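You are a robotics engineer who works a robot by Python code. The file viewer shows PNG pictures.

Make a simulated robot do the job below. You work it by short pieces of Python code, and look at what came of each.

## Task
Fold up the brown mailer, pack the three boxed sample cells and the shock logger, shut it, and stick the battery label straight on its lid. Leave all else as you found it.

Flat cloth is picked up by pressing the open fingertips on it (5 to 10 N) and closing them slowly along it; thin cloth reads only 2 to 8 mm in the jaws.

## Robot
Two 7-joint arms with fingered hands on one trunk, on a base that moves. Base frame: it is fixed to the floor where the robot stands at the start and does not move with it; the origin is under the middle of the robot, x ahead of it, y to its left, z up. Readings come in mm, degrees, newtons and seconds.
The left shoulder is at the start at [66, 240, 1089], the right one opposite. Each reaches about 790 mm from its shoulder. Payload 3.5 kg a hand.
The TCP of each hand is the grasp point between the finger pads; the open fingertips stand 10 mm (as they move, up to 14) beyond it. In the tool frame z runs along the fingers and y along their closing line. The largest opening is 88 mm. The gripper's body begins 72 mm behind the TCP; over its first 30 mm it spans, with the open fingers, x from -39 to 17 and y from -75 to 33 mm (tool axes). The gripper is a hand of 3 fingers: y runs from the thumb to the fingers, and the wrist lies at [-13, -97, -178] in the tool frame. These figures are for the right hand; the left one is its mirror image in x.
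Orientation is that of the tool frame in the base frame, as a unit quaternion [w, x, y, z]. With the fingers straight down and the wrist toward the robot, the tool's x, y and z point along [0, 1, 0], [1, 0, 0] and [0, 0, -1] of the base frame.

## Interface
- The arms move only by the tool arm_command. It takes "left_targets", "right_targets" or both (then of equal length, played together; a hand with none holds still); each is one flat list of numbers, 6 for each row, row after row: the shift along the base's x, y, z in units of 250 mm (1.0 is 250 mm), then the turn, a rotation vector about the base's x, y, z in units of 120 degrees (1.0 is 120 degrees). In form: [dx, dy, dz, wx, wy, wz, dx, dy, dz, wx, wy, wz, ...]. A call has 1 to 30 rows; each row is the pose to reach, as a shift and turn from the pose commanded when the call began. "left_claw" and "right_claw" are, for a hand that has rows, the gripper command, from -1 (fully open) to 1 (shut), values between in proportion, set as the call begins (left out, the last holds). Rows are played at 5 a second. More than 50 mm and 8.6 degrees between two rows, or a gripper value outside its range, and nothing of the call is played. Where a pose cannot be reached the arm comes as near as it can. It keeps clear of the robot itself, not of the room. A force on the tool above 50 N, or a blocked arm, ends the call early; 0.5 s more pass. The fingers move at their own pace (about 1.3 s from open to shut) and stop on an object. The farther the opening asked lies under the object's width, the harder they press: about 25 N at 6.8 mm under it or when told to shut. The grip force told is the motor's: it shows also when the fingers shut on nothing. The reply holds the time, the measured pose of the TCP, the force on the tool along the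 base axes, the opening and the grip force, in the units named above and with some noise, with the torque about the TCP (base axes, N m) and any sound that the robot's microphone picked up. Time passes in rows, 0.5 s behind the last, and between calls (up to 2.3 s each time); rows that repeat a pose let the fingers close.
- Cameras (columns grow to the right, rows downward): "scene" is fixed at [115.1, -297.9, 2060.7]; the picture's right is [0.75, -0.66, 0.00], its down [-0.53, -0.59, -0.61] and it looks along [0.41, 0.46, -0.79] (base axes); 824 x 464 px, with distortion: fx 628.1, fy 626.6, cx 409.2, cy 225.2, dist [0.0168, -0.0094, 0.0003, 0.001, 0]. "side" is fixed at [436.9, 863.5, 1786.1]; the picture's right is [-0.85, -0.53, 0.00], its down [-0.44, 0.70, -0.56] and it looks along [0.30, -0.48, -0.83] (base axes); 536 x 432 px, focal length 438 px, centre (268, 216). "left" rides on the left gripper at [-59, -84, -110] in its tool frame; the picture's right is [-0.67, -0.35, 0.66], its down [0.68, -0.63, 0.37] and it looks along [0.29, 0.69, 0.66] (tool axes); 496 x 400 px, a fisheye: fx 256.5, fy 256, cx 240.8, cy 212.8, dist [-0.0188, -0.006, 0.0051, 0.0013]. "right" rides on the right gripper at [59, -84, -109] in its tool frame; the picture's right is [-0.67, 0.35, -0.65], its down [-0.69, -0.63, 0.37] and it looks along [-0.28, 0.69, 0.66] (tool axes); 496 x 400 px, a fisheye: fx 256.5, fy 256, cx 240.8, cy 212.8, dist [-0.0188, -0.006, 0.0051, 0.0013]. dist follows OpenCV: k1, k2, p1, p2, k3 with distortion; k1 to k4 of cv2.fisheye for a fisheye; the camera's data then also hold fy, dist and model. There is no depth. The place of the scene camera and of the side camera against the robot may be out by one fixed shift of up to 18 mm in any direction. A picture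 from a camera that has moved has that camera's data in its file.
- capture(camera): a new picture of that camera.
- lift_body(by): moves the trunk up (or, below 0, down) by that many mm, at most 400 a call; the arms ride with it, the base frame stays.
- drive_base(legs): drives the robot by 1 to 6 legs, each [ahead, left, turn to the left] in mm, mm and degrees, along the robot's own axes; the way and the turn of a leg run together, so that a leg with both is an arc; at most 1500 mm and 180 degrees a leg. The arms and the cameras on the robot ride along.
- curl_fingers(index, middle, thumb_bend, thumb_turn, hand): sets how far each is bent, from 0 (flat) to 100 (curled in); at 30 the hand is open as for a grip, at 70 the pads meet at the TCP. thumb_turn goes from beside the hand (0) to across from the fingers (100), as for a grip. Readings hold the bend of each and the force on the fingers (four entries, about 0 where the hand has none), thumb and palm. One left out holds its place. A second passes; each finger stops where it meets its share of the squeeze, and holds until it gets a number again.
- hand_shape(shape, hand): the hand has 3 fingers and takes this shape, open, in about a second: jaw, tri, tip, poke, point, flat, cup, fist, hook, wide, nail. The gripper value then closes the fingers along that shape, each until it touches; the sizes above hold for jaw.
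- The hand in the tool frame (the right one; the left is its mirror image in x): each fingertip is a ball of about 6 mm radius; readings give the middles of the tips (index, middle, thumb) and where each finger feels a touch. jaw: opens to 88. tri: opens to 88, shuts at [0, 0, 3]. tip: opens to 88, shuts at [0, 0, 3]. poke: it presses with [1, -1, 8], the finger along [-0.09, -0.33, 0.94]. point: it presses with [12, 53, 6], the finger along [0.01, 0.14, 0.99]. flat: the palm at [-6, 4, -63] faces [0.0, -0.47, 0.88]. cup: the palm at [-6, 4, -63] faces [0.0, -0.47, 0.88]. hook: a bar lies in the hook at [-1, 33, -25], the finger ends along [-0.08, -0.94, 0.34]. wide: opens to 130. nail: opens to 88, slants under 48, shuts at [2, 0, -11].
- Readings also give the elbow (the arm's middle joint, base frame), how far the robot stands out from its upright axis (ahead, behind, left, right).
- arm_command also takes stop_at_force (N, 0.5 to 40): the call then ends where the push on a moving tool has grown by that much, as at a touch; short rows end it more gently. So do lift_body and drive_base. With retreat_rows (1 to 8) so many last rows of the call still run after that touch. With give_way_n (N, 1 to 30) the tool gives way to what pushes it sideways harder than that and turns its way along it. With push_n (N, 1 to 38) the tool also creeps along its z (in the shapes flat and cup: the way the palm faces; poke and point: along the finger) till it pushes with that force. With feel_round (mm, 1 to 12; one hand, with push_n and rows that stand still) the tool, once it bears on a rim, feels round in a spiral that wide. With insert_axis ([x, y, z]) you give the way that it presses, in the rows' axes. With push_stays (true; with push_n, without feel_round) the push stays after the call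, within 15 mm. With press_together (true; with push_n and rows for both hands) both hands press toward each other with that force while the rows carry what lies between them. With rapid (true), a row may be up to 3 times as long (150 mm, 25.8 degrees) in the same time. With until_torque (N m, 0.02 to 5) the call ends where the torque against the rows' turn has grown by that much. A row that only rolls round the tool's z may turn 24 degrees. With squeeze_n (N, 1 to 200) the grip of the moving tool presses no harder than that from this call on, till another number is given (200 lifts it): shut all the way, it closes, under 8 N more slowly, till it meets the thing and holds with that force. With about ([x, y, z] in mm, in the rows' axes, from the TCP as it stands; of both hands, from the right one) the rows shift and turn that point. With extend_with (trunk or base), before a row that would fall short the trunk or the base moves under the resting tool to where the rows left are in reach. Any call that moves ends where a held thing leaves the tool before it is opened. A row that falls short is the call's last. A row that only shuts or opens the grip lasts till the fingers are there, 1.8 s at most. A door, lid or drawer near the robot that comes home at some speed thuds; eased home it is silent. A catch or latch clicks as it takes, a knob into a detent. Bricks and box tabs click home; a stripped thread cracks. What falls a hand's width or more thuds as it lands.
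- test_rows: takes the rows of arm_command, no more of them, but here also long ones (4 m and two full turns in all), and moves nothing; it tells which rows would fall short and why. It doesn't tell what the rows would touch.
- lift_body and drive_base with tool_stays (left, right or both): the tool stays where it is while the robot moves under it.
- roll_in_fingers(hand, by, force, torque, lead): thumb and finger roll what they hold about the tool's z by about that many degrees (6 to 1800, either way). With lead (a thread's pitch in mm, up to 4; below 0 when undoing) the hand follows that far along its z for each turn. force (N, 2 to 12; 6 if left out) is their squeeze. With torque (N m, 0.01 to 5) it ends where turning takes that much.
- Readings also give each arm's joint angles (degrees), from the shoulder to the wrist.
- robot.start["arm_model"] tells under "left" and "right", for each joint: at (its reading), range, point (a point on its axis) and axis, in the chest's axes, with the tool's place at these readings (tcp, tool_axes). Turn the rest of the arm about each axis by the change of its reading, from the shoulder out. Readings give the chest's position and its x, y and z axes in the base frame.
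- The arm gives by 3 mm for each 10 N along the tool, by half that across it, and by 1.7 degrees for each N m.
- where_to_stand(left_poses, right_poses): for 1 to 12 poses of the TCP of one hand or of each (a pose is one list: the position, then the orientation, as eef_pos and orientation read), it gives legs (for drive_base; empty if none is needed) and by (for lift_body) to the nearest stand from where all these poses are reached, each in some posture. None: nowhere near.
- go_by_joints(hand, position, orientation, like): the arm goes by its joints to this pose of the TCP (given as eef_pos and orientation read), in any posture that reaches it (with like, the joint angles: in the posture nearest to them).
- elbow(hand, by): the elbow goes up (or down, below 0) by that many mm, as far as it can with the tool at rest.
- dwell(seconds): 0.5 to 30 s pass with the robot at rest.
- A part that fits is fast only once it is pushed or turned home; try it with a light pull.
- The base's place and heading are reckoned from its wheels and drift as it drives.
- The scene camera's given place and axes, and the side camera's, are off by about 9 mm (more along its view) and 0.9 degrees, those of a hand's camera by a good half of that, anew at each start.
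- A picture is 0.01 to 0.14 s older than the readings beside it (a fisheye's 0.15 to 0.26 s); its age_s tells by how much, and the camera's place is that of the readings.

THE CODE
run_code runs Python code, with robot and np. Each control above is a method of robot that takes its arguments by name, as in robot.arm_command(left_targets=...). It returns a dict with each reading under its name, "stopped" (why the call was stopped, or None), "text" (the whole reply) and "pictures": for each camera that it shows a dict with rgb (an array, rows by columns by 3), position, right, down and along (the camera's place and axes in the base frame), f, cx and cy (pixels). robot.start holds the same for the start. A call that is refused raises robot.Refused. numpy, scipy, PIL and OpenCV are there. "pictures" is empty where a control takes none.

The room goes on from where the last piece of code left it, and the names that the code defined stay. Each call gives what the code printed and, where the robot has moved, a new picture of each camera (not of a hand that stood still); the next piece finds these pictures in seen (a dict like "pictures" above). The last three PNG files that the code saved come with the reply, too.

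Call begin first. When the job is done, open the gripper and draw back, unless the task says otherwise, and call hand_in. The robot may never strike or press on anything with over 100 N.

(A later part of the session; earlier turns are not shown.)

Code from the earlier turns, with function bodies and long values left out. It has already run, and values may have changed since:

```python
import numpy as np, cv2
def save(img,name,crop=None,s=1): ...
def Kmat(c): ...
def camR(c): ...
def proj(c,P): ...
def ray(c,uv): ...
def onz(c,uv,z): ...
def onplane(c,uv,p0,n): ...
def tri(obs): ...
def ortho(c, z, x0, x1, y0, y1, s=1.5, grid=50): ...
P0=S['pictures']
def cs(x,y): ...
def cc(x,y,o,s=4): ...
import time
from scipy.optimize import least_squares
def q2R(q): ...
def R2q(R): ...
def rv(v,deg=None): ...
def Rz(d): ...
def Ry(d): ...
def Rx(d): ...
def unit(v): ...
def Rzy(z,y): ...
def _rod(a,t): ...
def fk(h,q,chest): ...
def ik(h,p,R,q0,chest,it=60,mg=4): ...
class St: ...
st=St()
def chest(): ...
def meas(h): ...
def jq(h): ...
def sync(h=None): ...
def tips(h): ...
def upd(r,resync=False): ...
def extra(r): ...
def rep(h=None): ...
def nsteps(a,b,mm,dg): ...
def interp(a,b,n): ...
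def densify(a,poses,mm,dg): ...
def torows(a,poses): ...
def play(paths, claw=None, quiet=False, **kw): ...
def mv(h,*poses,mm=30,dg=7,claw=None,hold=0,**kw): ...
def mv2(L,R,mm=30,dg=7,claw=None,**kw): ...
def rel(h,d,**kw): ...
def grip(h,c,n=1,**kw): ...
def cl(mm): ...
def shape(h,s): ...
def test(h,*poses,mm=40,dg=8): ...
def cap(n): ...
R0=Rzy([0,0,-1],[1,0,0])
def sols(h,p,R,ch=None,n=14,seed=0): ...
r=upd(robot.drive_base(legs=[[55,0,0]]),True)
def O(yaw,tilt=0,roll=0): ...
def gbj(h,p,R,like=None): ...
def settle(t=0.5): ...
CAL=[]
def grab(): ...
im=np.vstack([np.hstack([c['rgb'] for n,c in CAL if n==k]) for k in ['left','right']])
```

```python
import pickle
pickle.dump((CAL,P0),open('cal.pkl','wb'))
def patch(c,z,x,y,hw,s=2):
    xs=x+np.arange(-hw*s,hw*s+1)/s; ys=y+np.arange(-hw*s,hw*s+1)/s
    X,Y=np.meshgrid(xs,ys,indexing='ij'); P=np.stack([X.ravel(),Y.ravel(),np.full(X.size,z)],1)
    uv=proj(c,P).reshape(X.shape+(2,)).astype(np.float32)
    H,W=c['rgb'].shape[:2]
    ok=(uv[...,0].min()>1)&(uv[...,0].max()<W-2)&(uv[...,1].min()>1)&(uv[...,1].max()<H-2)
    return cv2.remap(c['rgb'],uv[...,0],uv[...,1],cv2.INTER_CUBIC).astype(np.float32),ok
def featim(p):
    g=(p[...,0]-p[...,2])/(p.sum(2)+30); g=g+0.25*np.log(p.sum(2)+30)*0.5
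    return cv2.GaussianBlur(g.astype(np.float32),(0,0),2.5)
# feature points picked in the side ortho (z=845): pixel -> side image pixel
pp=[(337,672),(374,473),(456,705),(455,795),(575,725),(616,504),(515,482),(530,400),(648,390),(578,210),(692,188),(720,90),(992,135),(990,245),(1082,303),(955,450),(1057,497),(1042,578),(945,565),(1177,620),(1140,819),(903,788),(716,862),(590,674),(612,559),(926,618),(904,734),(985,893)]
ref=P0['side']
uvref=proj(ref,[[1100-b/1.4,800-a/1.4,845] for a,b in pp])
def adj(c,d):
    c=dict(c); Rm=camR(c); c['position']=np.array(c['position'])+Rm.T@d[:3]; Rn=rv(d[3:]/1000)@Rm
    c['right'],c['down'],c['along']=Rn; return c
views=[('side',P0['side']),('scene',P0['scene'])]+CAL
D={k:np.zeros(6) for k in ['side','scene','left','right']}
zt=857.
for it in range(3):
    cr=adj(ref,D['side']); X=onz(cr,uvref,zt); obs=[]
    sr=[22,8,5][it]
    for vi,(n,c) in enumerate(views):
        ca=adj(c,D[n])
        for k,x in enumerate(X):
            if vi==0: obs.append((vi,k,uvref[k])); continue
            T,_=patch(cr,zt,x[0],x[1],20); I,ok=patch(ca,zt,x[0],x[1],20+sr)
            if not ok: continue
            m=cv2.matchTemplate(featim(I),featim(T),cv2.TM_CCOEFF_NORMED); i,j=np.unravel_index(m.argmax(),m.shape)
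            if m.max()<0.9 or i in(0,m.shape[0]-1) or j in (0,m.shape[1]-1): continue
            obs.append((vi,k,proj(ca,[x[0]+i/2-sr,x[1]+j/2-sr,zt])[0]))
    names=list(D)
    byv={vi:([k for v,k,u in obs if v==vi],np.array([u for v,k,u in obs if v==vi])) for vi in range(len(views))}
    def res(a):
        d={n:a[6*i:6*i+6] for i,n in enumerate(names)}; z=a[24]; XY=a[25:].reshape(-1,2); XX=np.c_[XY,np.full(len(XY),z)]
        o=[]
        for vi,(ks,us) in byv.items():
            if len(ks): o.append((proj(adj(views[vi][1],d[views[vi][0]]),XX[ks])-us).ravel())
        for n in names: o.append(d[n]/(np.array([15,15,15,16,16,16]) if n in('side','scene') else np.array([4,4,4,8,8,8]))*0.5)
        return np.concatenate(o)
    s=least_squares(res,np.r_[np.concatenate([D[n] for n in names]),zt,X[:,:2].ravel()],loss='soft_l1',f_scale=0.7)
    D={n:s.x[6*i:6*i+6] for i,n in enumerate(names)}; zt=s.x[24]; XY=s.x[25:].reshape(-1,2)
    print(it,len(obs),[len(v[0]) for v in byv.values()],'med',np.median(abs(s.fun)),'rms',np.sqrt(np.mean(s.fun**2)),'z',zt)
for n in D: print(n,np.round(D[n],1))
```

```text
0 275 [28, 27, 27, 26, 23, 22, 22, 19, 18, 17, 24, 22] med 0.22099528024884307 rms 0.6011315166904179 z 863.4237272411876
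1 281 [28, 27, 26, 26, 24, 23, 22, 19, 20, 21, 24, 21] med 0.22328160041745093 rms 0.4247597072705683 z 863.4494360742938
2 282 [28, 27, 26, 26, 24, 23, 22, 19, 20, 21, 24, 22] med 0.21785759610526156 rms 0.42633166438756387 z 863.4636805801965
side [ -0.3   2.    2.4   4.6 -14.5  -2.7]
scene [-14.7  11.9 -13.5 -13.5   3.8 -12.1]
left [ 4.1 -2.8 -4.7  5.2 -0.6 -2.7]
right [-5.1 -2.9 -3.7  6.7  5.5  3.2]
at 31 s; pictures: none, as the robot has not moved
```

```python
lib3=r'''
def adj(c,d):
    c=dict(c); Rm=camR(c); c['position']=np.array(c['position'])+Rm.T@d[:3]; Rn=rv(d[3:]/1000)@Rm
    c['right'],c['down'],c['along']=Rn; return c
def C(n,fresh=False): return adj(cap(n) if fresh else seen[n],D[n])
def planeview(c,o,a,b,a0,a1,b0,b1,s=2,grid=20):
    # picture right = +a, up = +b
    o,a,b=[np.array(v,float) for v in (o,a,b)]
    A,B_=np.meshgrid(np.arange(a0,a1,1/s),np.arange(b1,b0,-1/s)); P=o+A.reshape(-1,1)*a+B_.reshape(-1,1)*b
    uv=proj(c,P).reshape(A.shape+(2,)).astype(np.float32)
    im=cv2.remap(c['rgb'],uv[...,0],uv[...,1],cv2.INTER_CUBIC)
    return drawgrid(im,a0,a1,b0,b1,s,grid) if grid else im
def drawgrid(im,a0,a1,b0,b1,s,grid):
    im=im.copy(); col=(255,255,0)
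    for y in np.arange(np.ceil(b0/grid)*grid,b1,grid):
        r=int(round((b1-y)*s)); cv2.putText(im,str(int(y)),(2,r+4),0,0.35,col,1)
        for x in np.arange(np.ceil(a0/grid)*grid,a1,grid):
            cv2.drawMarker(im,(int(round((x-a0)*s)),r),col,cv2.MARKER_CROSS,3,1)
    for x in np.arange(np.ceil(a0/grid)*grid,a1,grid): cv2.putText(im,str(int(x)),(int(round((x-a0)*s))-10,10),0,0.35,col,1)
    return im
'''
open('lib3.py','w').write(lib3); exec(lib3)
sl=XY[23:27]; cen=sl.mean(0); vv=unit(sl[0]+sl[1]-sl[2]-sl[3]); ang=np.degrees(np.arctan2(vv[1],vv[0]))-90
print(cen,ang)
Rb=Rz(ang); ob=np.r_[cen,zt]
print(np.round((np.c_[XY,np.full(len(XY),zt)]-ob)@Rb,1)[:,:2].tolist())
ims=[planeview(adj(c,D[n]),ob,-Rb[:,1],Rb[:,0],-310,310,-180,400,2.2,0).astype(np.float32) for n,c in [views[i] for i in (0,1,2,3,6,7,8,11)]]
im=np.median(np.array(ims),0); im=np.clip(im+1.5*(im-cv2.GaussianBlur(im,(0,0),4)),0,255).astype(np.uint8)
save(drawgrid(im,-310,310,-180,400,2.2,20),'a.png')
```

```text
[617.13545167 270.01298597] -11.270696860918846
[[-72.6, 285.7], [68.7, 286.4], [-79.4, 199.6], [-141.4, 188.2], [-77.5, 114.6], [78.5, 116.0], [80.4, 188.4], [138.2, 188.8], [160.0, 109.4], [273.1, 182.4], [302.6, 106.3], [372.6, 99.8], [377.2, -91.6], [302.9, -105.2], [275.4, -175.4], [159.2, -109.7], [140.2, -184.6], [83.3, -185.5], [79.5, -117.6], [71.8, -283.6], [-68.6, -285.0], [-77.5, -118.6], [-150.5, -0.4], [-40.6, 111.5], [40.6, 111.5], [41.0, -111.2], [-41.0, -111.8], [-140.2, -188.5]]
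at 31 s; pictures: a.png
```

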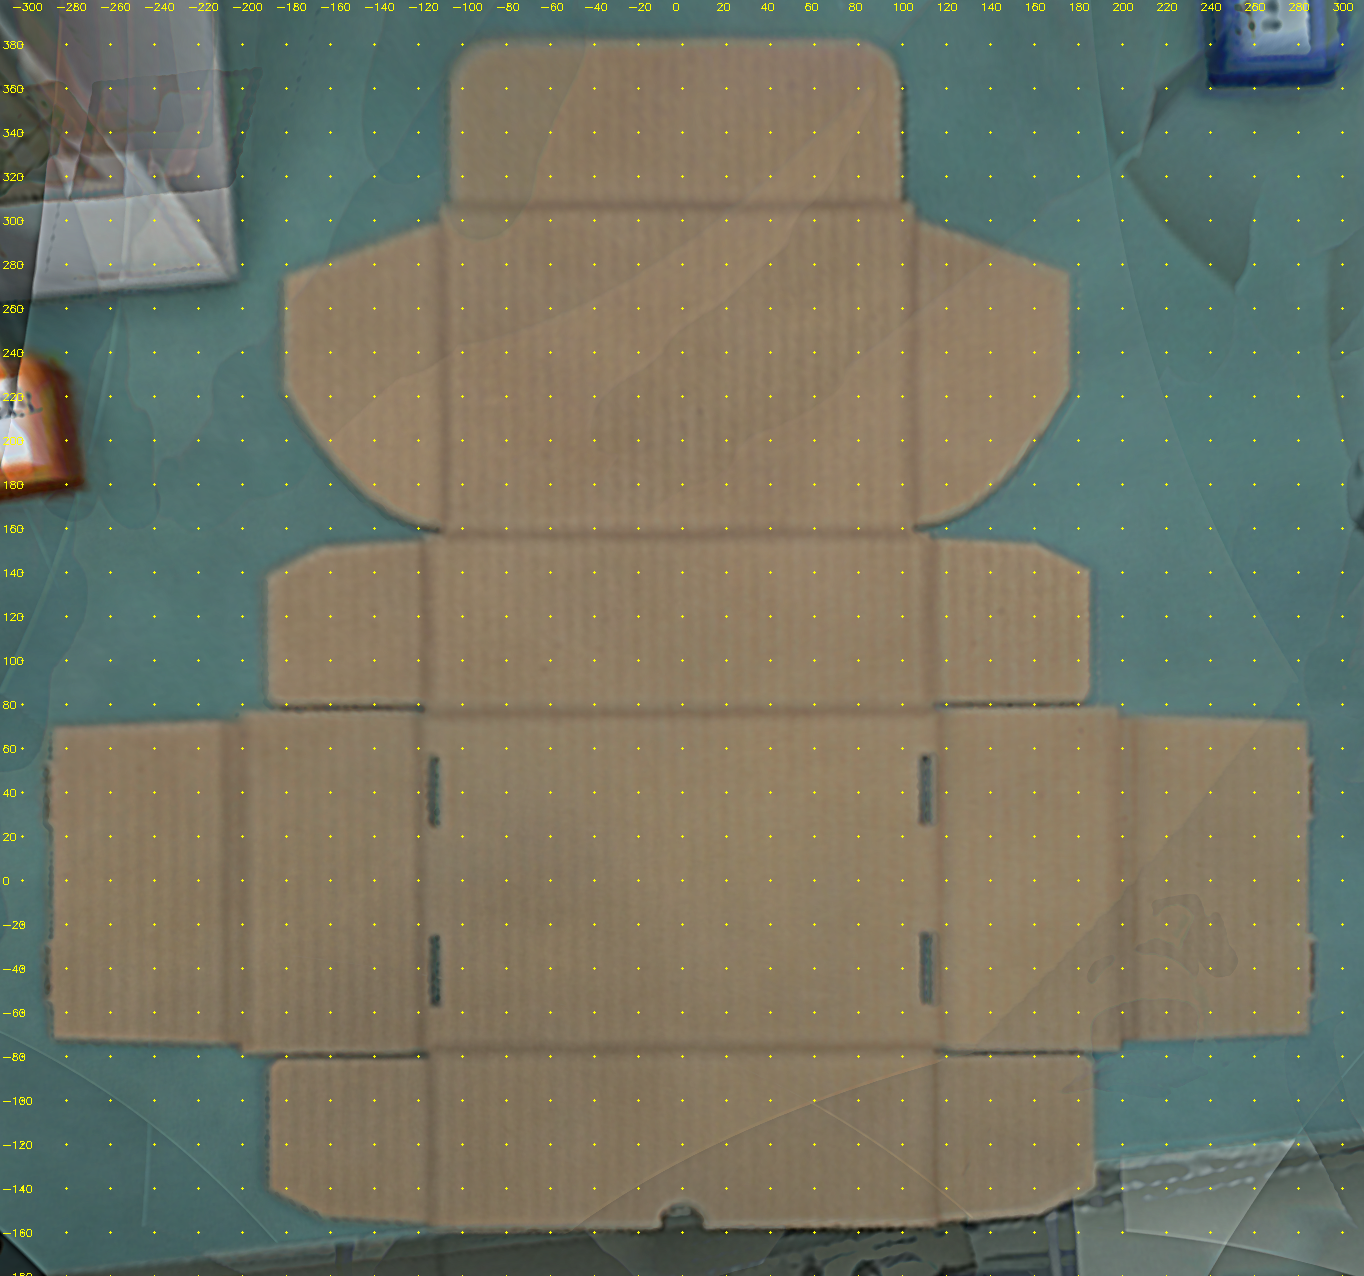

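```python
def extra(r):
    return [l for l in r['text'].split('\n') if not any(l.startswith(k) for k in ('left_','right_','time:','trunk travel','robot x','stands out','chest ','at ')) and 'joints allow a turn' not in l]
mv2([([640,400,1130],O(-70,20))],[([560,170,1090],O(20,0))]); rep()
ims=[]
for s in ['jaw','nail','poke','point','flat','hook']:
    r=shape('right',s); robot.dwell(seconds=0.5); c=C('left',True)
    print(s,r['right_fingertips'],r['right_bend'],r['right_opening'],extra(r))
    p,R=meas('right')
    ims.append(planeview(c,p,-R[:,1],-R[:,2],-110,150,-30,200,1.7,20))
save(np.vstack([np.hstack(ims[:3]),np.hstack(ims[3:])]),'a.png')
```

```text
left p [637.7, 397.1, 1129.0] err [-2.3 -2.9 -1. ] 0.1 F [0.0, -0.6, 0.1] open 87.7 g 0.0 ff [0.0, 0.1, 0.1, 0.0, 0.1, 0.1] q [42, 49, -22, 102, 108, -73, -4] el [390, 719, 1157]
right p [560.6, 171.8, 1092.0] err [0.6 1.8 2. ] 0.3 F [0.4, -0.4, 0.0] open 88.0 g 0.1 ff [0.0, 0.1, 0.1, 0.1, 0.0, 0.0] q [58, 48, -49, 119, 79, -95, 76] el [340, -123, 1205]
jaw [[4.8, 48.9, 1.9], [-9.6, 49.6, 2.8], [0.0, -50.0, 1.0]] [30.0, 30.0, 30.0, 97.0] 88.0 []
nail [[0.4, 48.2, 1.6], [-7.0, -1.3, -34.6], [0.0, -50.0, 1.0]] [31.0, 90.0, 33.0, 97.0] 85.9 []
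poke [[0.8, 4.7, 4.0], [-7.7, -3.8, -35.4], [10.3, 2.9, -31.3]] [66.0, 90.0, 100.0, 91.0] 0.0 []
point [[12.0, 56.5, -1.2], [-7.1, -6.9, -45.4], [16.2, 27.7, -23.3]] [26.0, 98.0, 98.0, 62.0] 0.0 []
flat [[10.4, 77.8, -17.5], [-8.5, 81.0, -9.4], [34.9, 46.8, -38.8]] [4.0, 7.0, 33.0, 7.0] 80.7 []
hook [[6.7, 28.8, -14.4], [-9.6, 33.2, -7.4], [41.4, 42.3, -36.0]] [58.0, 50.0, 33.0, 11.0] 39.9 []
at 43 s; pictures: scene, right, left, side, a.png
```

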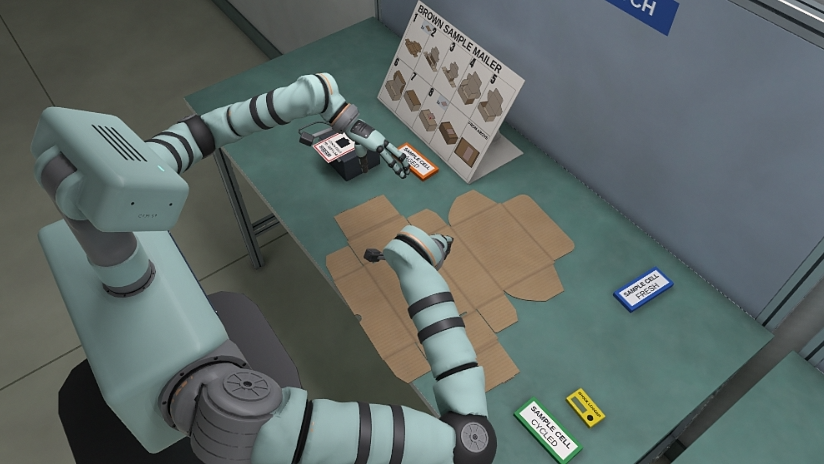

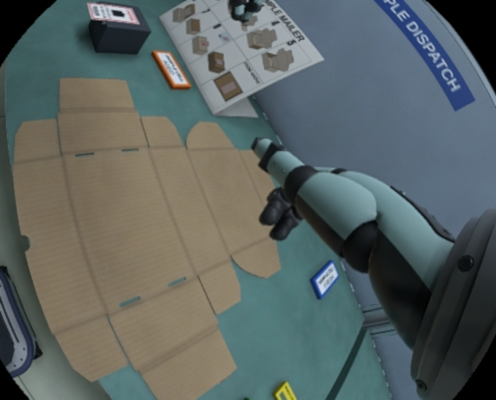

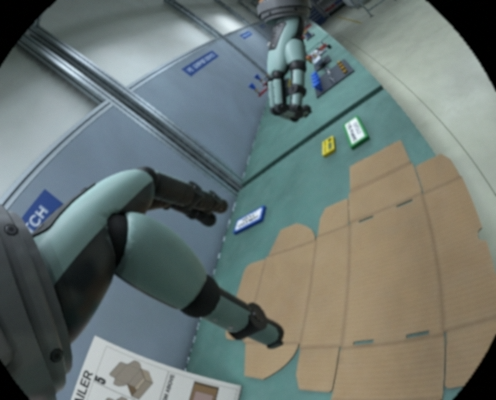

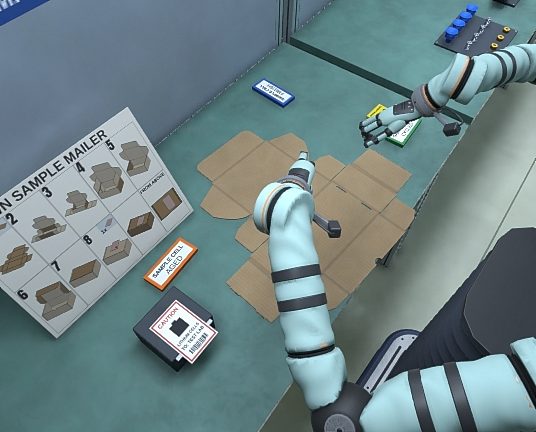

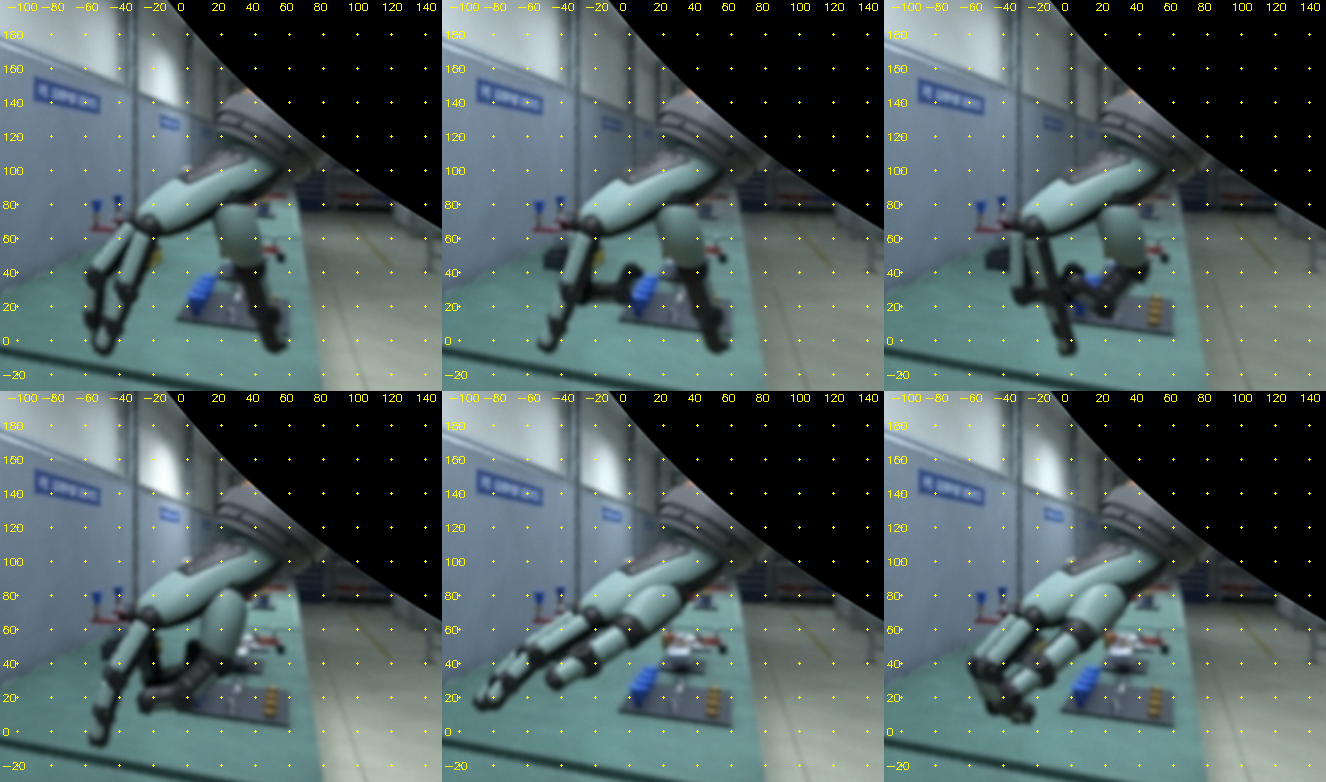

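```python
mv2([([630,345,1085],O(-85,25))],[([560,215,1085],O(-5,0))]); rep()
ims=[]
for s,o in [('nail',60),('nail',40),('nail',10),('jaw',40),('jaw',10),('jaw',0)]:
    if st.r['right_shape']!=s: shape('right',s)
    r=grip('right',cl(o),4); c=C('left',True)
    print(s,r['right_fingertips'],r['right_bend'],r['right_opening'],extra(r))
    p,R=meas('right')
    ims.append(planeview(c,p,-R[:,1],-R[:,2],-70,70,-20,110,3,20))
save(np.vstack([np.hstack(ims[:3]),np.hstack(ims[3:])]),'a.png')
```

```text
left p [627.9, 344.8, 1083.0] err [-2.1 -0.2 -2. ] 0.2 F [-1.1, -0.1, -0.3] open 87.7 g 0.0 ff [0.0, 0.0, 0.1, 0.0, 0.0, 0.0] q [42, 38, -24, 91, 117, -76, -25] el [402, 670, 1123]
right p [561.2, 216.1, 1085.5] err [1.2 1.1 0.5] 0.1 F [0.0, -0.2, -0.6] open 39.9 g 0.2 ff [0.0, 0.0, 0.1, 0.0, 0.1, 0.0] q [68, 37, -60, 116, 81, -118, 120] el [386, -65, 1217]
nail [[-0.1, 36.6, -4.5], [-7.3, -3.0, -38.4], [-0.2, -36.8, -4.7]] [46.0, 93.0, 38.0, 100.0] 60.0 []
nail [[1.0, 26.4, -11.1], [-7.3, -3.0, -38.4], [-0.3, -27.4, -11.2]] [59.0, 93.0, 39.0, 100.0] 40.5 []
nail [[3.5, 11.2, -11.4], [-8.2, -3.1, -40.5], [1.9, -12.2, -11.0]] [73.0, 93.0, 50.0, 100.0] 10.5 []
jaw [[4.2, 25.9, 3.6], [-9.5, 26.2, 2.9], [0.3, -25.8, 1.8]] [52.0, 52.0, 52.0, 100.0] 39.9 []
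jaw [[5.2, 9.6, 4.5], [-8.2, 10.4, 2.5], [-0.3, -12.5, 2.2]] [66.0, 65.0, 65.0, 100.0] 9.8 []
jaw [[4.7, -1.4, 3.1], [-9.8, 0.4, 2.5], [-2.6, 1.2, -0.1]] [72.0, 72.0, 75.0, 100.0] 0.2 []
at 57 s; pictures: scene, right, left, side, a.png
```

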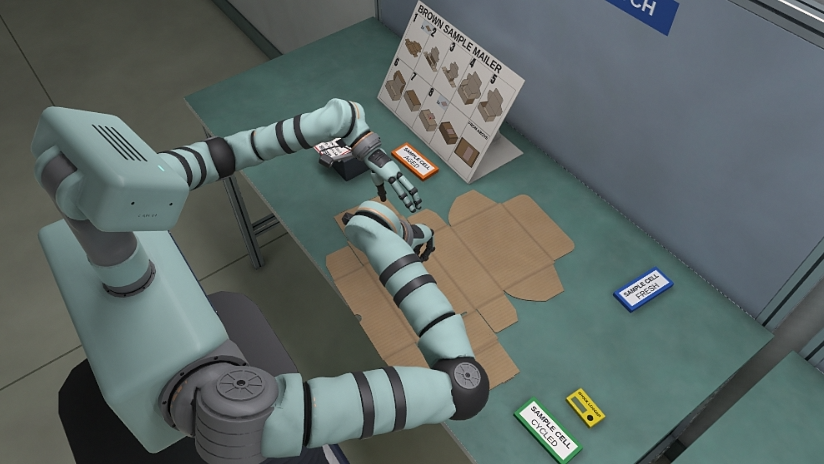

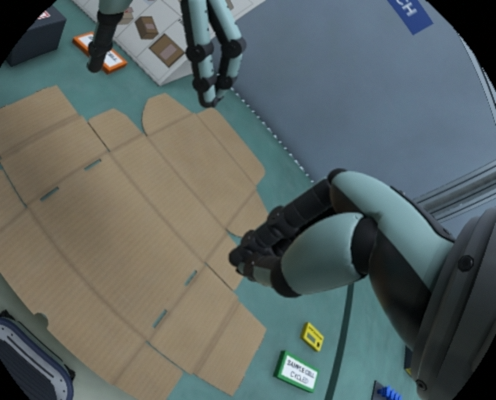

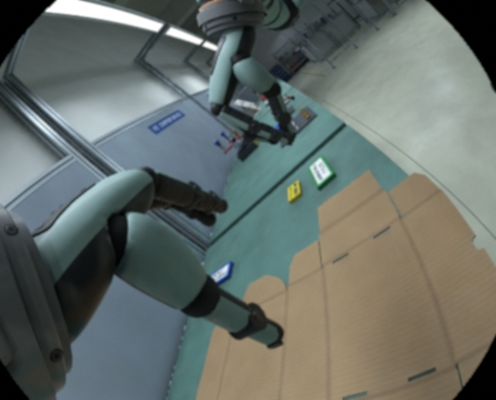

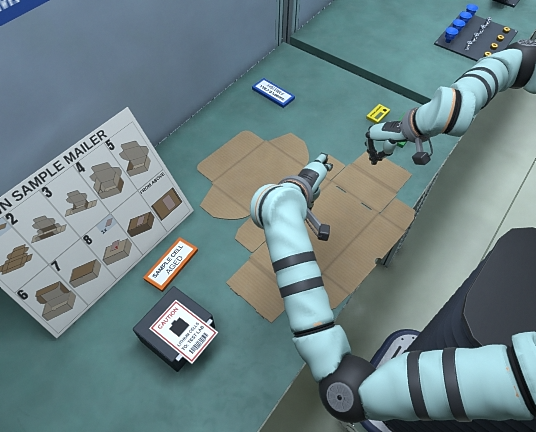

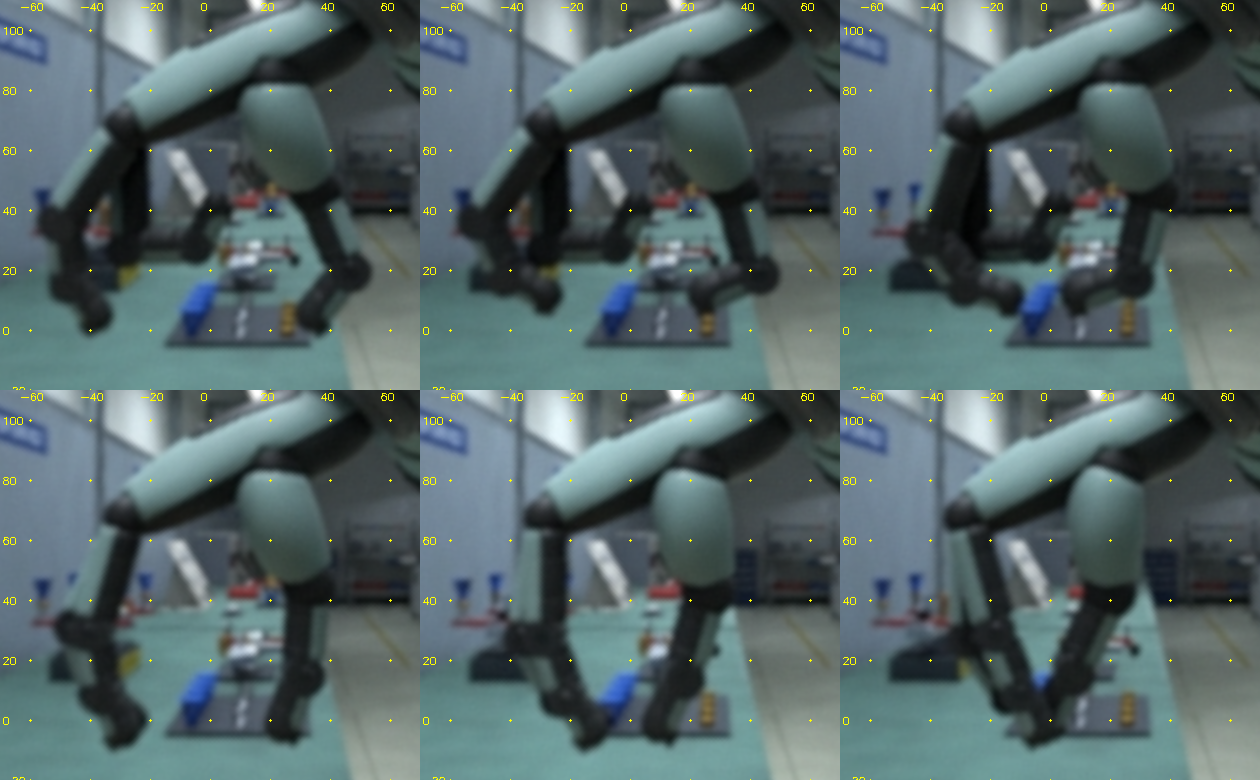

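```python
class Bx: pass
bx=Bx(); bx.c=np.array([617.3,270.5]); bx.a=-11.1; ZT=862.
def B(u,v,z=0): return np.r_[bx.c,ZT]+Rz(bx.a)@np.array([u,v,z],float)
def Bd(u,v,z=0): return Rz(bx.a)@np.array([u,v,z],float)
def toB(p): return (np.array(p,float)-np.r_[bx.c,ZT])@Rz(bx.a)
def OB(yaw,tilt=0,roll=0): return O(yaw+bx.a,tilt,roll)
def at(p,R,t): return (np.array(p,float)-R@np.array(t,float),R)
mv2([(B(-30,230,200),OB(-50))],[(B(10,-130,200),OB(40))])
shape('left','poke'); shape('right','poke'); print(st.r['left_fingertips'],st.r['right_fingertips'])
def touch(h,d,F=3,mm=2,**kw):
    f0=np.array(st.r[h+'_contact_force']); r=rel(h,d,mm=mm,stop_at_force=F,quiet=True,**kw)
    return r
for h,sg in [('right',-1),('left',1)]:
    for u,v in [(115,225),(30,240),(0,60)]:
        R=OB(-45*sg,0); t=st.r[h+'_fingertips'][0]
        mv(h,at(B(u,v*sg,60),R,t),at(B(u,v*sg,16),R,t))
        r=touch(h,[0,0,-20]); r=upd(robot.dwell(seconds=0.5))
        print(h,u,v,np.round(toB(tips(h)[0]),1),r[h+'_contact_force'],r[h+'_finger forces'],r[h+'_fingertips'][0],extra(r))
        sync(h); rel(h,[0,0,50])
    mv(h,(B(0,200*sg,150),OB(-45*sg)))
```

```text
[[-2.3, -1.7, 1.6], [8.0, -3.5, -38.2], [-5.1, -2.7, -35.4]] [[1.7, 3.3, 3.2], [-8.0, -2.4, -35.9], [8.9, 1.7, -30.2]]
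right 115 225 [ 114.3 -225.1    4.2] [0.2, 0.3, 0.1] [0.2, 0.1, 0.0, 0.0, 0.0, 0.1] [2.0, 0.1, 3.5] []
right 30 240 [  28.1 -240.2    8.4] [0.6, 1.0, 1.4] [1.8, 0.0, 0.0, 0.1, 0.0, 0.0] [1.9, 0.1, 2.2] []
right 0 60 [  0.5 -58.9   6.6] [1.1, 0.0, 0.8] [1.0, 0.0, 0.1, 0.1, 0.0, 0.0] [2.9, -1.7, 2.3] []
  FELL SHORT left [-3.1 -0.9 18.7]
left 115 225 [112.1 223.7  14.7] [0.4, -0.3, -0.2] [0.0, 0.1, 0.1, 0.0, 0.0, 0.1] [-2.5, 0.5, 2.3] []
left 30 240 [ 28.9 240.5   7.4] [-0.5, 0.0, 2.2] [2.1, 0.0, 0.1, 0.1, 0.0, 0.1] [-2.2, -0.4, 2.1] []
left 0 60 [-3.2 61.4  7.2] [0.2, -0.8, -0.6] [0.0, 0.0, 0.1, 0.0, 0.1, 0.0] [-1.8, 0.2, 2.9] []
at 98 s; pictures: scene, right, left, side
```

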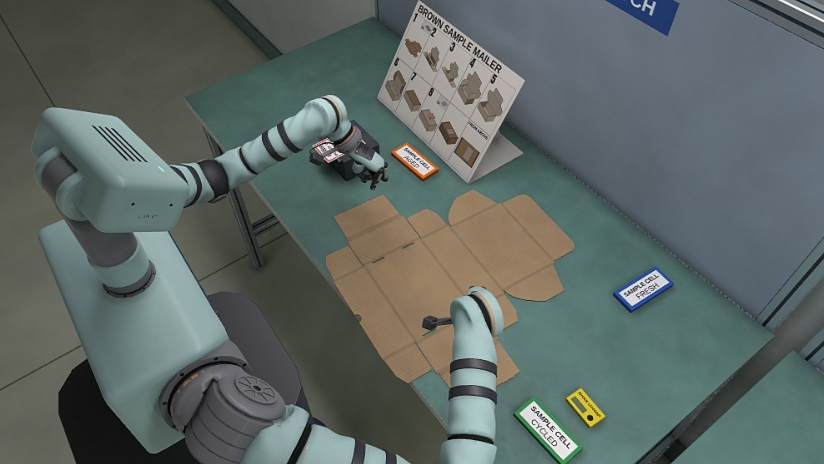

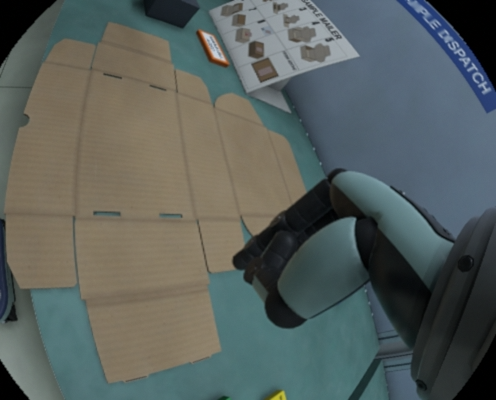

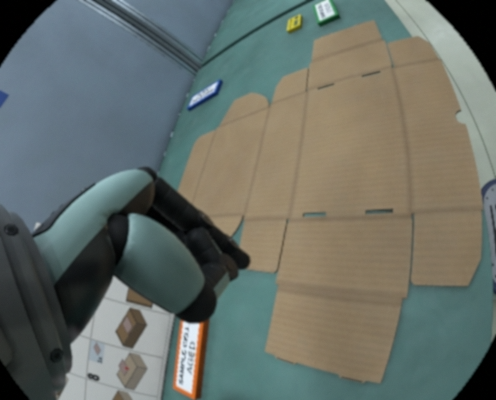

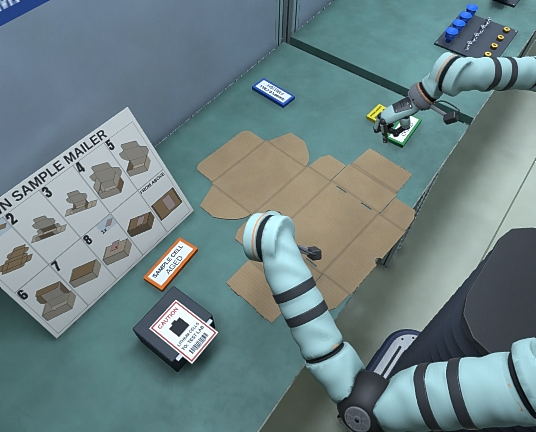

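```python
ZT=861.
# table edge from calibrated side view
e=onz(adj(P0['side'],D['side']),proj(P0['side'],[[1100-b/1.4,800-a/1.4,845] for a,b in [(70,806),(500,841),(1500,921)]]),ZT); print(np.round(e),np.degrees(np.arctan2(e[0,0]-e[2,0],e[0,1]-e[2,1])))
r=upd(robot.lift_body(by=-70)); settle(1); print(chest()); 
def tipc(h): return np.array(st.r[h+'_fingertips'][0])
tl,tr=np.array([-2,0,2.5]),np.array([2,0,2.5])
mv2([at(B(20,95,60),OB(-45),tl),at(B(20,95,14),OB(-45),tl)],[at(B(20,-95,60),OB(45),tr),at(B(20,-95,14),OB(45),tr)])
def press(h,F,dmax=12,d=(0,0,-1),step=1.0):
    d=unit(d); tot=0
    while tot<dmax:
        f=sum(st.r[h+'_finger forces'])
        if f>=F*0.85: break
        s=step if f>0.8 else 2*step
        rel(h,d*s,quiet=True); tot+=s
    return tot
for h in ['left','right']:
    print(press(h,6),np.round(toB(tips(h)[0]),1)); rep(h)
```

```text
[[ 511.  751.  861.]
 [ 483.  450.  861.]
 [ 420. -252.  861.]] 5.179074247132823
([116.6, 314.1, 1209.6], [[0.9894, -0.1204, -0.0806], [0.1208, 0.9927, 0.0], [0.08, -0.0097, 0.9967]])
8.0 [20.3 96.9  7.5]
left p [657.8, 362.1, 870.6] err [0.9 1.1 1.1] 0.4 F [-0.7, -1.8, 5.9] open 0.0 g 0.0 ff [6.0, 0.0, 0.0, 0.0, 0.0, 0.0] q [44, 37, -41, 90, 76, -70, 14] el [414, 657, 1035]
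9.0 [ 21.  -96.9   8.4]
right p [620.3, 169.3, 872.2] err [ 0.5 -2.5  3.7] 0.5 F [0.8, -1.1, 6.1] open 0.2 g 0.1 ff [5.3, 0.0, 0.1, 0.0, 0.1, 0.0] q [51, 41, -56, 96, 66, -63, 38] el [343, -98, 1066]
at 107 s; pictures: scene, right, left, side
```

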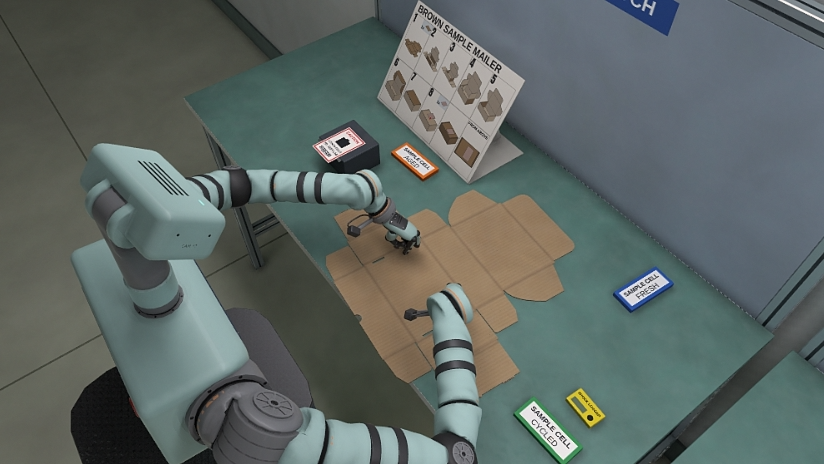

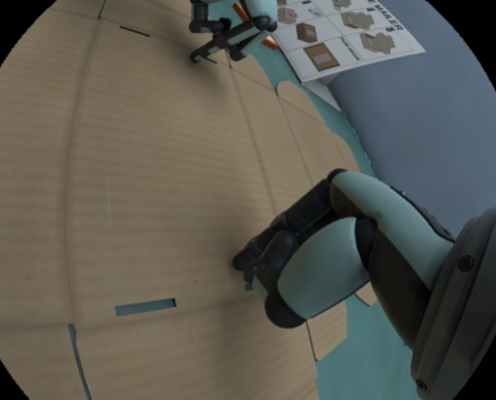

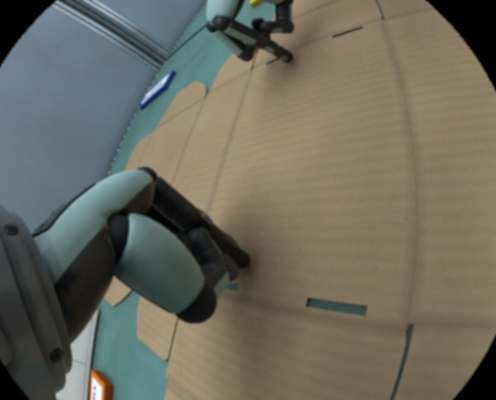

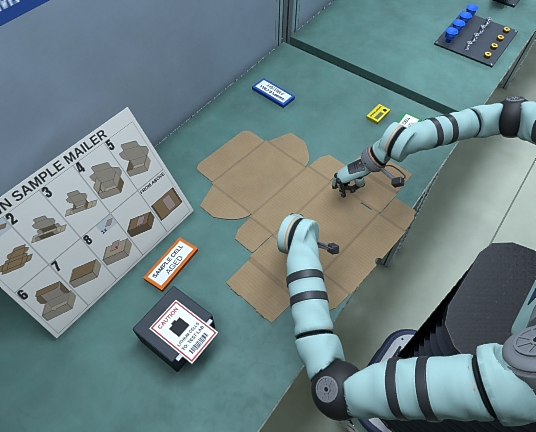

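```python
lib4=r'''
A=dict(F=0,K=0,FL=0,FR=0,KL=0,KR=0,SL=0,SR=0,IL=0,IR=0,lid=0,tuck=0,DL=0,DR=0)
def _H(p,ax,deg):
    R=rv(ax,deg) if deg else np.eye(3); p=np.array(p,float); T=np.eye(4); T[:3,:3]=R; T[:3,3]=p-R@p; return T
def frames(A=None,**kw):
    a=dict(globals()['A'] if A is None else A); a.update(kw); z=1.2; T={'base':np.eye(4)}
    T['F']=_H([-76,0,z],[0,1,0],a['F']); T['K']=_H([76,0,z],[0,-1,0],a['K'])
    T['lid']=T['K']@_H([157,0,z],[0,-1,0],a['lid']); T['tuck']=T['lid']@_H([307,0,z],[0,-1,0],a['tuck'])
    for s,n in ((1,'L'),(-1,'R')):
        T['F'+n]=T['F']@_H([0,115*s,z],[s,0,0],a['F'+n]); T['K'+n]=T['K']@_H([0,115*s,z],[s,0,0],a['K'+n])
        T['S'+n]=_H([0,118*s,z],[s,0,0],a['S'+n]); T['P'+n]=T['S'+n]@_H([0,200*s,z],[s,0,0],a['I'+n]/2)
        T['I'+n]=T['P'+n]@_H([0,207*s,z],[s,0,0],a['I'+n]/2); T['D'+n]=T['lid']@_H([0,107*s,z],[s,0,0],a['D'+n])
    return T
POLY={'base':[(-76,118),(76,118),(76,-118),(-76,-118)],'F':[(-76,115),(-157,115),(-157,9),(-149,6),(-149,-6),(-157,-9),(-157,-115),(-76,-115)],'K':[(76,115),(157,115),(157,-115),(76,-115)],
'lid':[(157,107),(307,107),(307,-107),(157,-107)],'tuck':[(307,103),(365,103),(377,98),(382,86),(382,-86),(377,-98),(365,-103),(307,-103)]}
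for s,n in ((1,'L'),(-1,'R')):
    m=lambda L:[(u,v*s) for u,v in L]
    POLY['F'+n]=m([(-80.5,115),(-81,187),(-140,187),(-152,163),(-155.5,115)]); POLY['K'+n]=m([(80.5,115),(81,187),(140,187),(152,163),(155.5,115)])
    POLY['S'+n]=m([(-78,118),(78,118),(78,200),(-78,200)]); POLY['P'+n]=m([(-75,200),(75,200),(75,207),(-75,207)])
    POLY['I'+n]=m([(-75,207),(75,207),(71,285.5),(-71,285.5)]); POLY['D'+n]=m([(160,107),(165,126),(178,145),(197,162),(225,179),(275,179),(301,107)])
def PB(name,u,v,z=1.2,**kw):
    return (frames(**kw)[name]@np.array([u,v,z,1.]))[:3]
def overlay(c,s=2,crop=None,names=None,col=(255,0,255),**kw):
    im=cv2.resize(c['rgb'],None,fx=s,fy=s,interpolation=cv2.INTER_CUBIC); T=frames(**kw)
    for k,pl in POLY.items():
        if names and k not in names: continue
        P=np.array([(u,v,1.2,1) for u,v in pl+[pl[0]]])@T[k].T
        Q=np.concatenate([np.linspace(P[i,:3],P[i+1,:3],10) for i in range(len(P)-1)])
        W=np.r_[bx.c,ZT]+Q@Rz(bx.a).T; uv=(proj(c,W)+.5)*s-.5
        ok=((W-c['position'])@c['along'])>5
        for i in range(len(uv)-1):
            if ok[i] and ok[i+1] and abs(uv[i:i+2]).max()<5000: cv2.line(im,tuple(np.round(uv[i]*8).astype(int)),tuple(np.round(uv[i+1]*8).astype(int)),col,1,cv2.LINE_AA,3)
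    if crop: im=im[int(crop[1]*s):int(crop[3]*s),int(crop[0]*s):int(crop[2]*s)]
    return im
def hcat(ims):
    h=max(i.shape[0] for i in ims); return np.hstack([np.pad(i,((0,h-i.shape[0]),(0,4),(0,0))) for i in ims])
def vcat(ims):
    w=max(i.shape[1] for i in ims); return np.vstack([np.pad(i,((0,4),(0,w-i.shape[1]),(0,0))) for i in ims])
def show(cams=('scene','side'),ov=True,name='a.png',fresh=True,**kw):
    cr={'scene':((290,120,620,440),2.2),'side':((190,90,490,400),2.3),'left':(None,1.6),'right':(None,1.6)}
    ims=[overlay(C(n,fresh),cr[n][1],cr[n][0],names=None if ov else ['x'],**kw) for n in cams]
    save(hcat(ims) if len(ims)<3 else vcat([hcat(ims[:2]),hcat(ims[2:])]),name)
def slide(c,a,hands=('left','right'),mm=8):
    dR=Rz(a-bx.a); P={}
    for h in hands:
        p,R=st.cmd[h]; P[h]=[(np.r_[c,ZT]+dR@(p-np.r_[bx.c,ZT]),dR@R)]
    r=mv2(P['left'],P['right'],mm=mm,dg=3) if len(hands)==2 else mv(hands[0],*P[hands[0]],mm=mm,dg=3)
    bx.c=np.array(c,float); bx.a=a; return r
'''
open('lib4.py','w').write(lib4); exec(lib4)
slide([564,268],-5.5); rep()
mv2([(st.cmd['left'][0]+[0,0,30],None),(B(0,190,150),OB(-50))],[(st.cmd['right'][0]+[0,0,30],None),(B(0,-190,150),OB(50))])
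settle(); show(('left','right'))
```

```text
left p [597.5, 361.4, 870.7] err [ 2.9 -0.5  1.2] 0.6 F [1.1, 0.7, 1.2] open 0.0 g 0.0 ff [1.6, 0.0, 0.0, 0.1, 0.0, 0.0] q [37, 40, -42, 107, 65, -75, 33] el [384, 681, 1020]
right p [577.6, 171.6, 871.6] err [1.5 1.6 3.1] 0.7 F [2.9, 0.9, 6.3] open 0.2 g 0.1 ff [6.3, 0.0, 0.0, 0.0, 0.1, 0.0] q [48, 46, -57, 105, 66, -63, 36] el [325, -120, 1064]
at 112 s; pictures: scene, right, left, side, a.png
```

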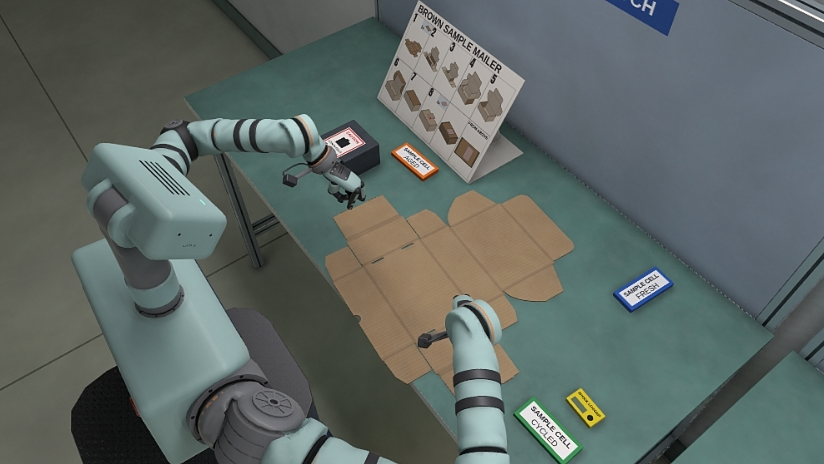

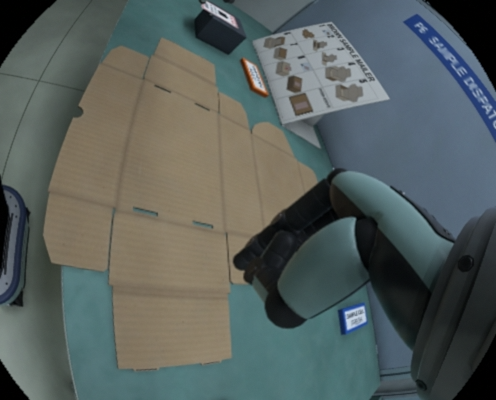

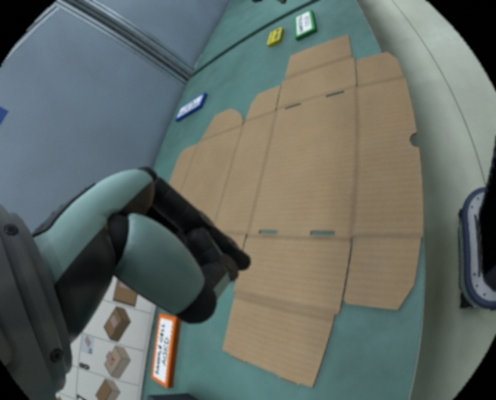

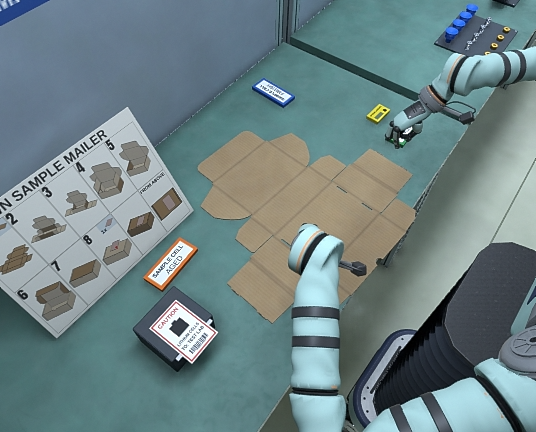

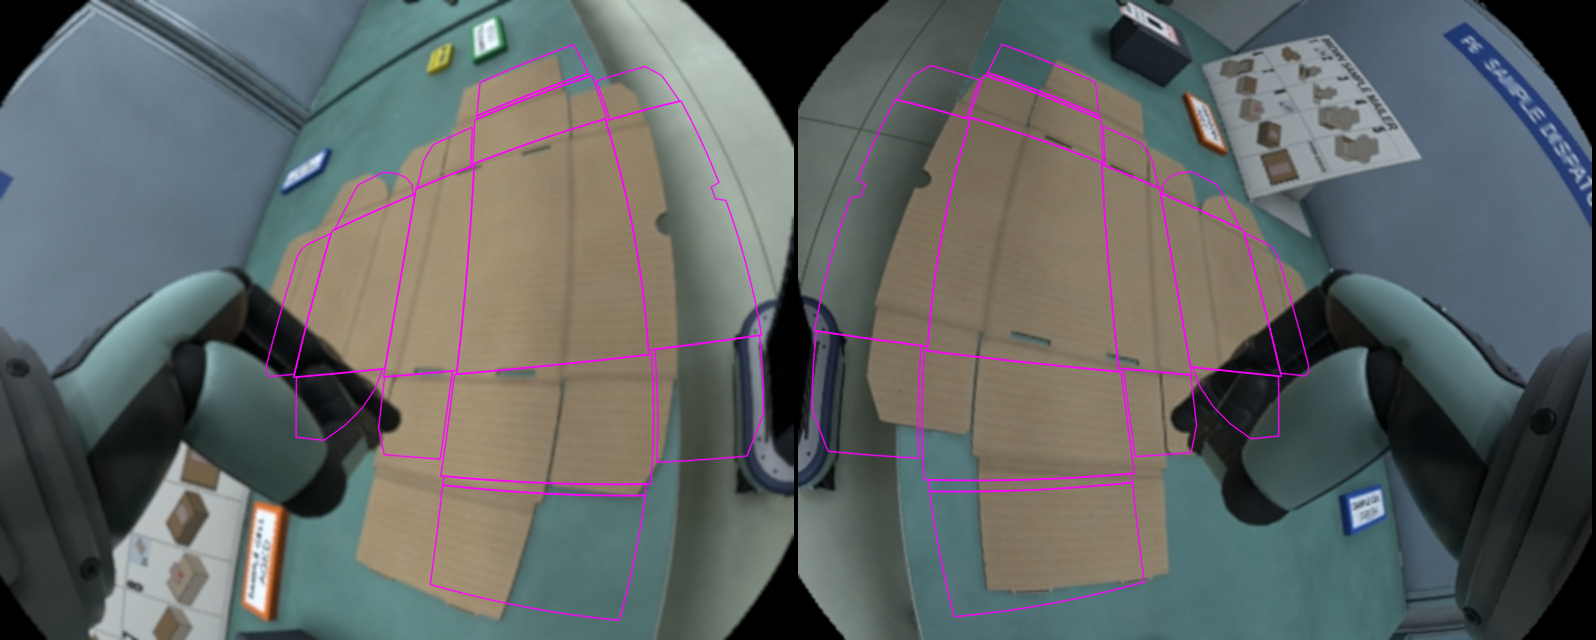

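```python
lib5=r'''
def capsules():
    out=[]
    for h in ('left','right'):
        p,R=meas(h); _,_,pts,ax=fk(h,jq(h),chest()); s=1 if h=='right' else -1
        T=lambda x,y,z:p+R@np.array([x*s,y,z],float); tp=tips(h)
        out+=[(h,pts[1],pts[3],70),(h,pts[3],pts[5],62),(h,pts[5],pts[6],52),(h,pts[6],T(0,-58,-118),46),(h,T(0,-45,-100),T(0,20,-68),24),
              (h,T(10,24,-68),T(10,45,-30),14),(h,T(10,45,-30),tp[0],14),(h,T(10,24,-68),tp[0],14),(h,T(-9,24,-70),T(-9,45,-33),14),(h,T(-9,45,-33),tp[1],14),(h,T(-9,24,-70),tp[1],14),
              (h,T(8,-22,-75),T(5,-35,-30),20),(h,T(5,-35,-30),tp[2],15),(h,T(8,-22,-75),tp[2],20)]
        out+=[(h+'cam',T(59,-84,-109),T(65,-98,-122),24),(h+'cam',T(65,-98,-122),T(20,-90,-150),14)]
    return out
def labels(n,c):
    im=cv2.GaussianBlur(c['rgb'],(0,0),0.6).astype(np.float32); t=im.sum(2)+20
    g=(im[...,0]-0.5*im[...,1]-0.5*im[...,2])/t
    w=np.clip((g-0.005)/0.06,-1,1); w[t<130]=0
    w[(g>0.2)|((im[...,1]-im[...,2])/t>0.17)]=-0.3
    w[(w<0.3)&(g>-0.03)&(w>-1)&(cv2.dilate((w>0.8).astype(np.uint8),np.ones((5,5)))==0)]=-0.6
    m=np.zeros(w.shape,np.uint8)
    for h,a,b,r in capsules():
        if h==n+'cam': continue
        for P in np.linspace(a,b,max(2,int(np.linalg.norm(b-a)/r*2.5))):
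            d=np.linalg.norm(P-c['position'])
            if (P-c['position'])@c['along']<0.2*d or d<r: continue
            uv=proj(c,P)[0]; cv2.circle(m,(int(uv[0]),int(uv[1])),int(c['f']*r/d*1.12)+1,1,-1)
    w[(m>0)&(w<0.5)]=0
    if n in('left','right'):
        yy,xx=np.mgrid[:w.shape[0],:w.shape[1]]; w[np.hypot(xx-c['cx'],yy-c['cy'])>262]=0
    return w
_PD={k:np.concatenate([np.linspace(list(pl[i])+[1.2,1],list(pl[(i+1)%len(pl)])+[1.2,1],max(2,int(np.hypot(*np.subtract(pl[i],pl[(i+1)%len(pl)]))/14)+1))[:-1] for i in range(len(pl))]) for k,pl in POLY.items()}
for i,(u,v) in enumerate([(41,111.5),(41,-111.5),(-41,111.5),(-41,-111.5)]): _PD['slot%d'%i]=np.array([[u-16,v-2.2,2,1],[u+16,v-2.2,2,1],[u+16,v+2.2,2,1],[u-16,v+2.2,2,1]])
def fit(keys=('x','y','a'),cams=('scene','side','left','right'),pics=None,step=4,verbose=True,scan=()):
    pics=pics or {n:C(n,True) for n in cams}; W={n:cv2.resize(labels(n,c),None,fx=2,fy=2) for n,c in pics.items()}
    val=dict(A); val.update(x=bx.c[0],y=bx.c[1],a=bx.a); order=['base']+['slot%d'%i for i in range(4)]+[k for k in POLY if k!='base']
    idx=np.cumsum([0]+[len(_PD[k]) for k in order])
    def score(v):
        T=frames(v); P=np.concatenate([(_PD[k]@T.get(k,T['base']).T)[:,:3] for k in order]); Wd=np.array([v['x'],v['y'],ZT])+P@Rz(v['a']).T; s=0
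        for n,c in pics.items():
            uv=np.clip((proj(c,Wd)+.5)*2-.5,-3000,3000); uv=np.round(uv*8).astype(np.int32); m=np.zeros(W[n].shape,np.uint8)
            for i,k in enumerate(order): cv2.fillPoly(m,[uv[idx[i]:idx[i+1]]],0 if k.startswith('slot') else 1,cv2.LINE_8,3)
            s+=cv2.mean(W[n],m)[0]*cv2.countNonZero(m)*(1 if n in('scene','side') else 0.4)
        return s
    best=score(val)
    for k,lo,hi in scan:
        for x in np.arange(lo,hi+1,8):
            v=dict(val); v[k]=x; s=score(v)
            if s>best: best,val=s,v
    stp=step
    while stp>0.2:
        imp=False
        for k in keys:
            d=stp*{'x':1,'y':1,'a':0.3}.get(k,1.5)
            for sg in (1,-1):
                ok=False
                while True:
                    v=dict(val); v[k]+=sg*d; s=score(v)
                    if s>best+0.5: best,val,imp,ok=s,v,True,True
                    else: break
                if ok: break
        if not imp: stp/=2
    bx.c=np.array([val['x'],val['y']]); bx.a=val['a']
    for k in A: A[k]=val[k]
    if verbose: print('fit',{k:round(float(val[k]),1) for k in keys})
    return pics
'''
open('lib5.py','w').write(lib5); exec(lib5)
bx.c=np.array([615.,270.]); bx.a=-11.
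t=time.time(); pics=fit(); print(time.time()-t)
fit(pics={k:pics[k] for k in ('left','right')}); fit(pics={k:pics[k] for k in ('scene','side')}); fit(pics=pics)
ims=[np.repeat(((labels(n,c)+1)*127).astype(np.uint8)[...,None],3,2) for n,c in pics.items()]
save(vcat([hcat(ims[:2]),hcat(ims[2:])]),'a.png',s=0.7)
```

```text
fit {'x': 615.2, 'y': 271.0, 'a': -11.0}
8.171396493911743
fit {'x': 616.0, 'y': 270.5, 'a': -11.0}
fit {'x': 614.2, 'y': 271.5, 'a': -11.0}
fit {'x': 615.2, 'y': 271.0, 'a': -11.0}
at 112 s; pictures: a.png
```

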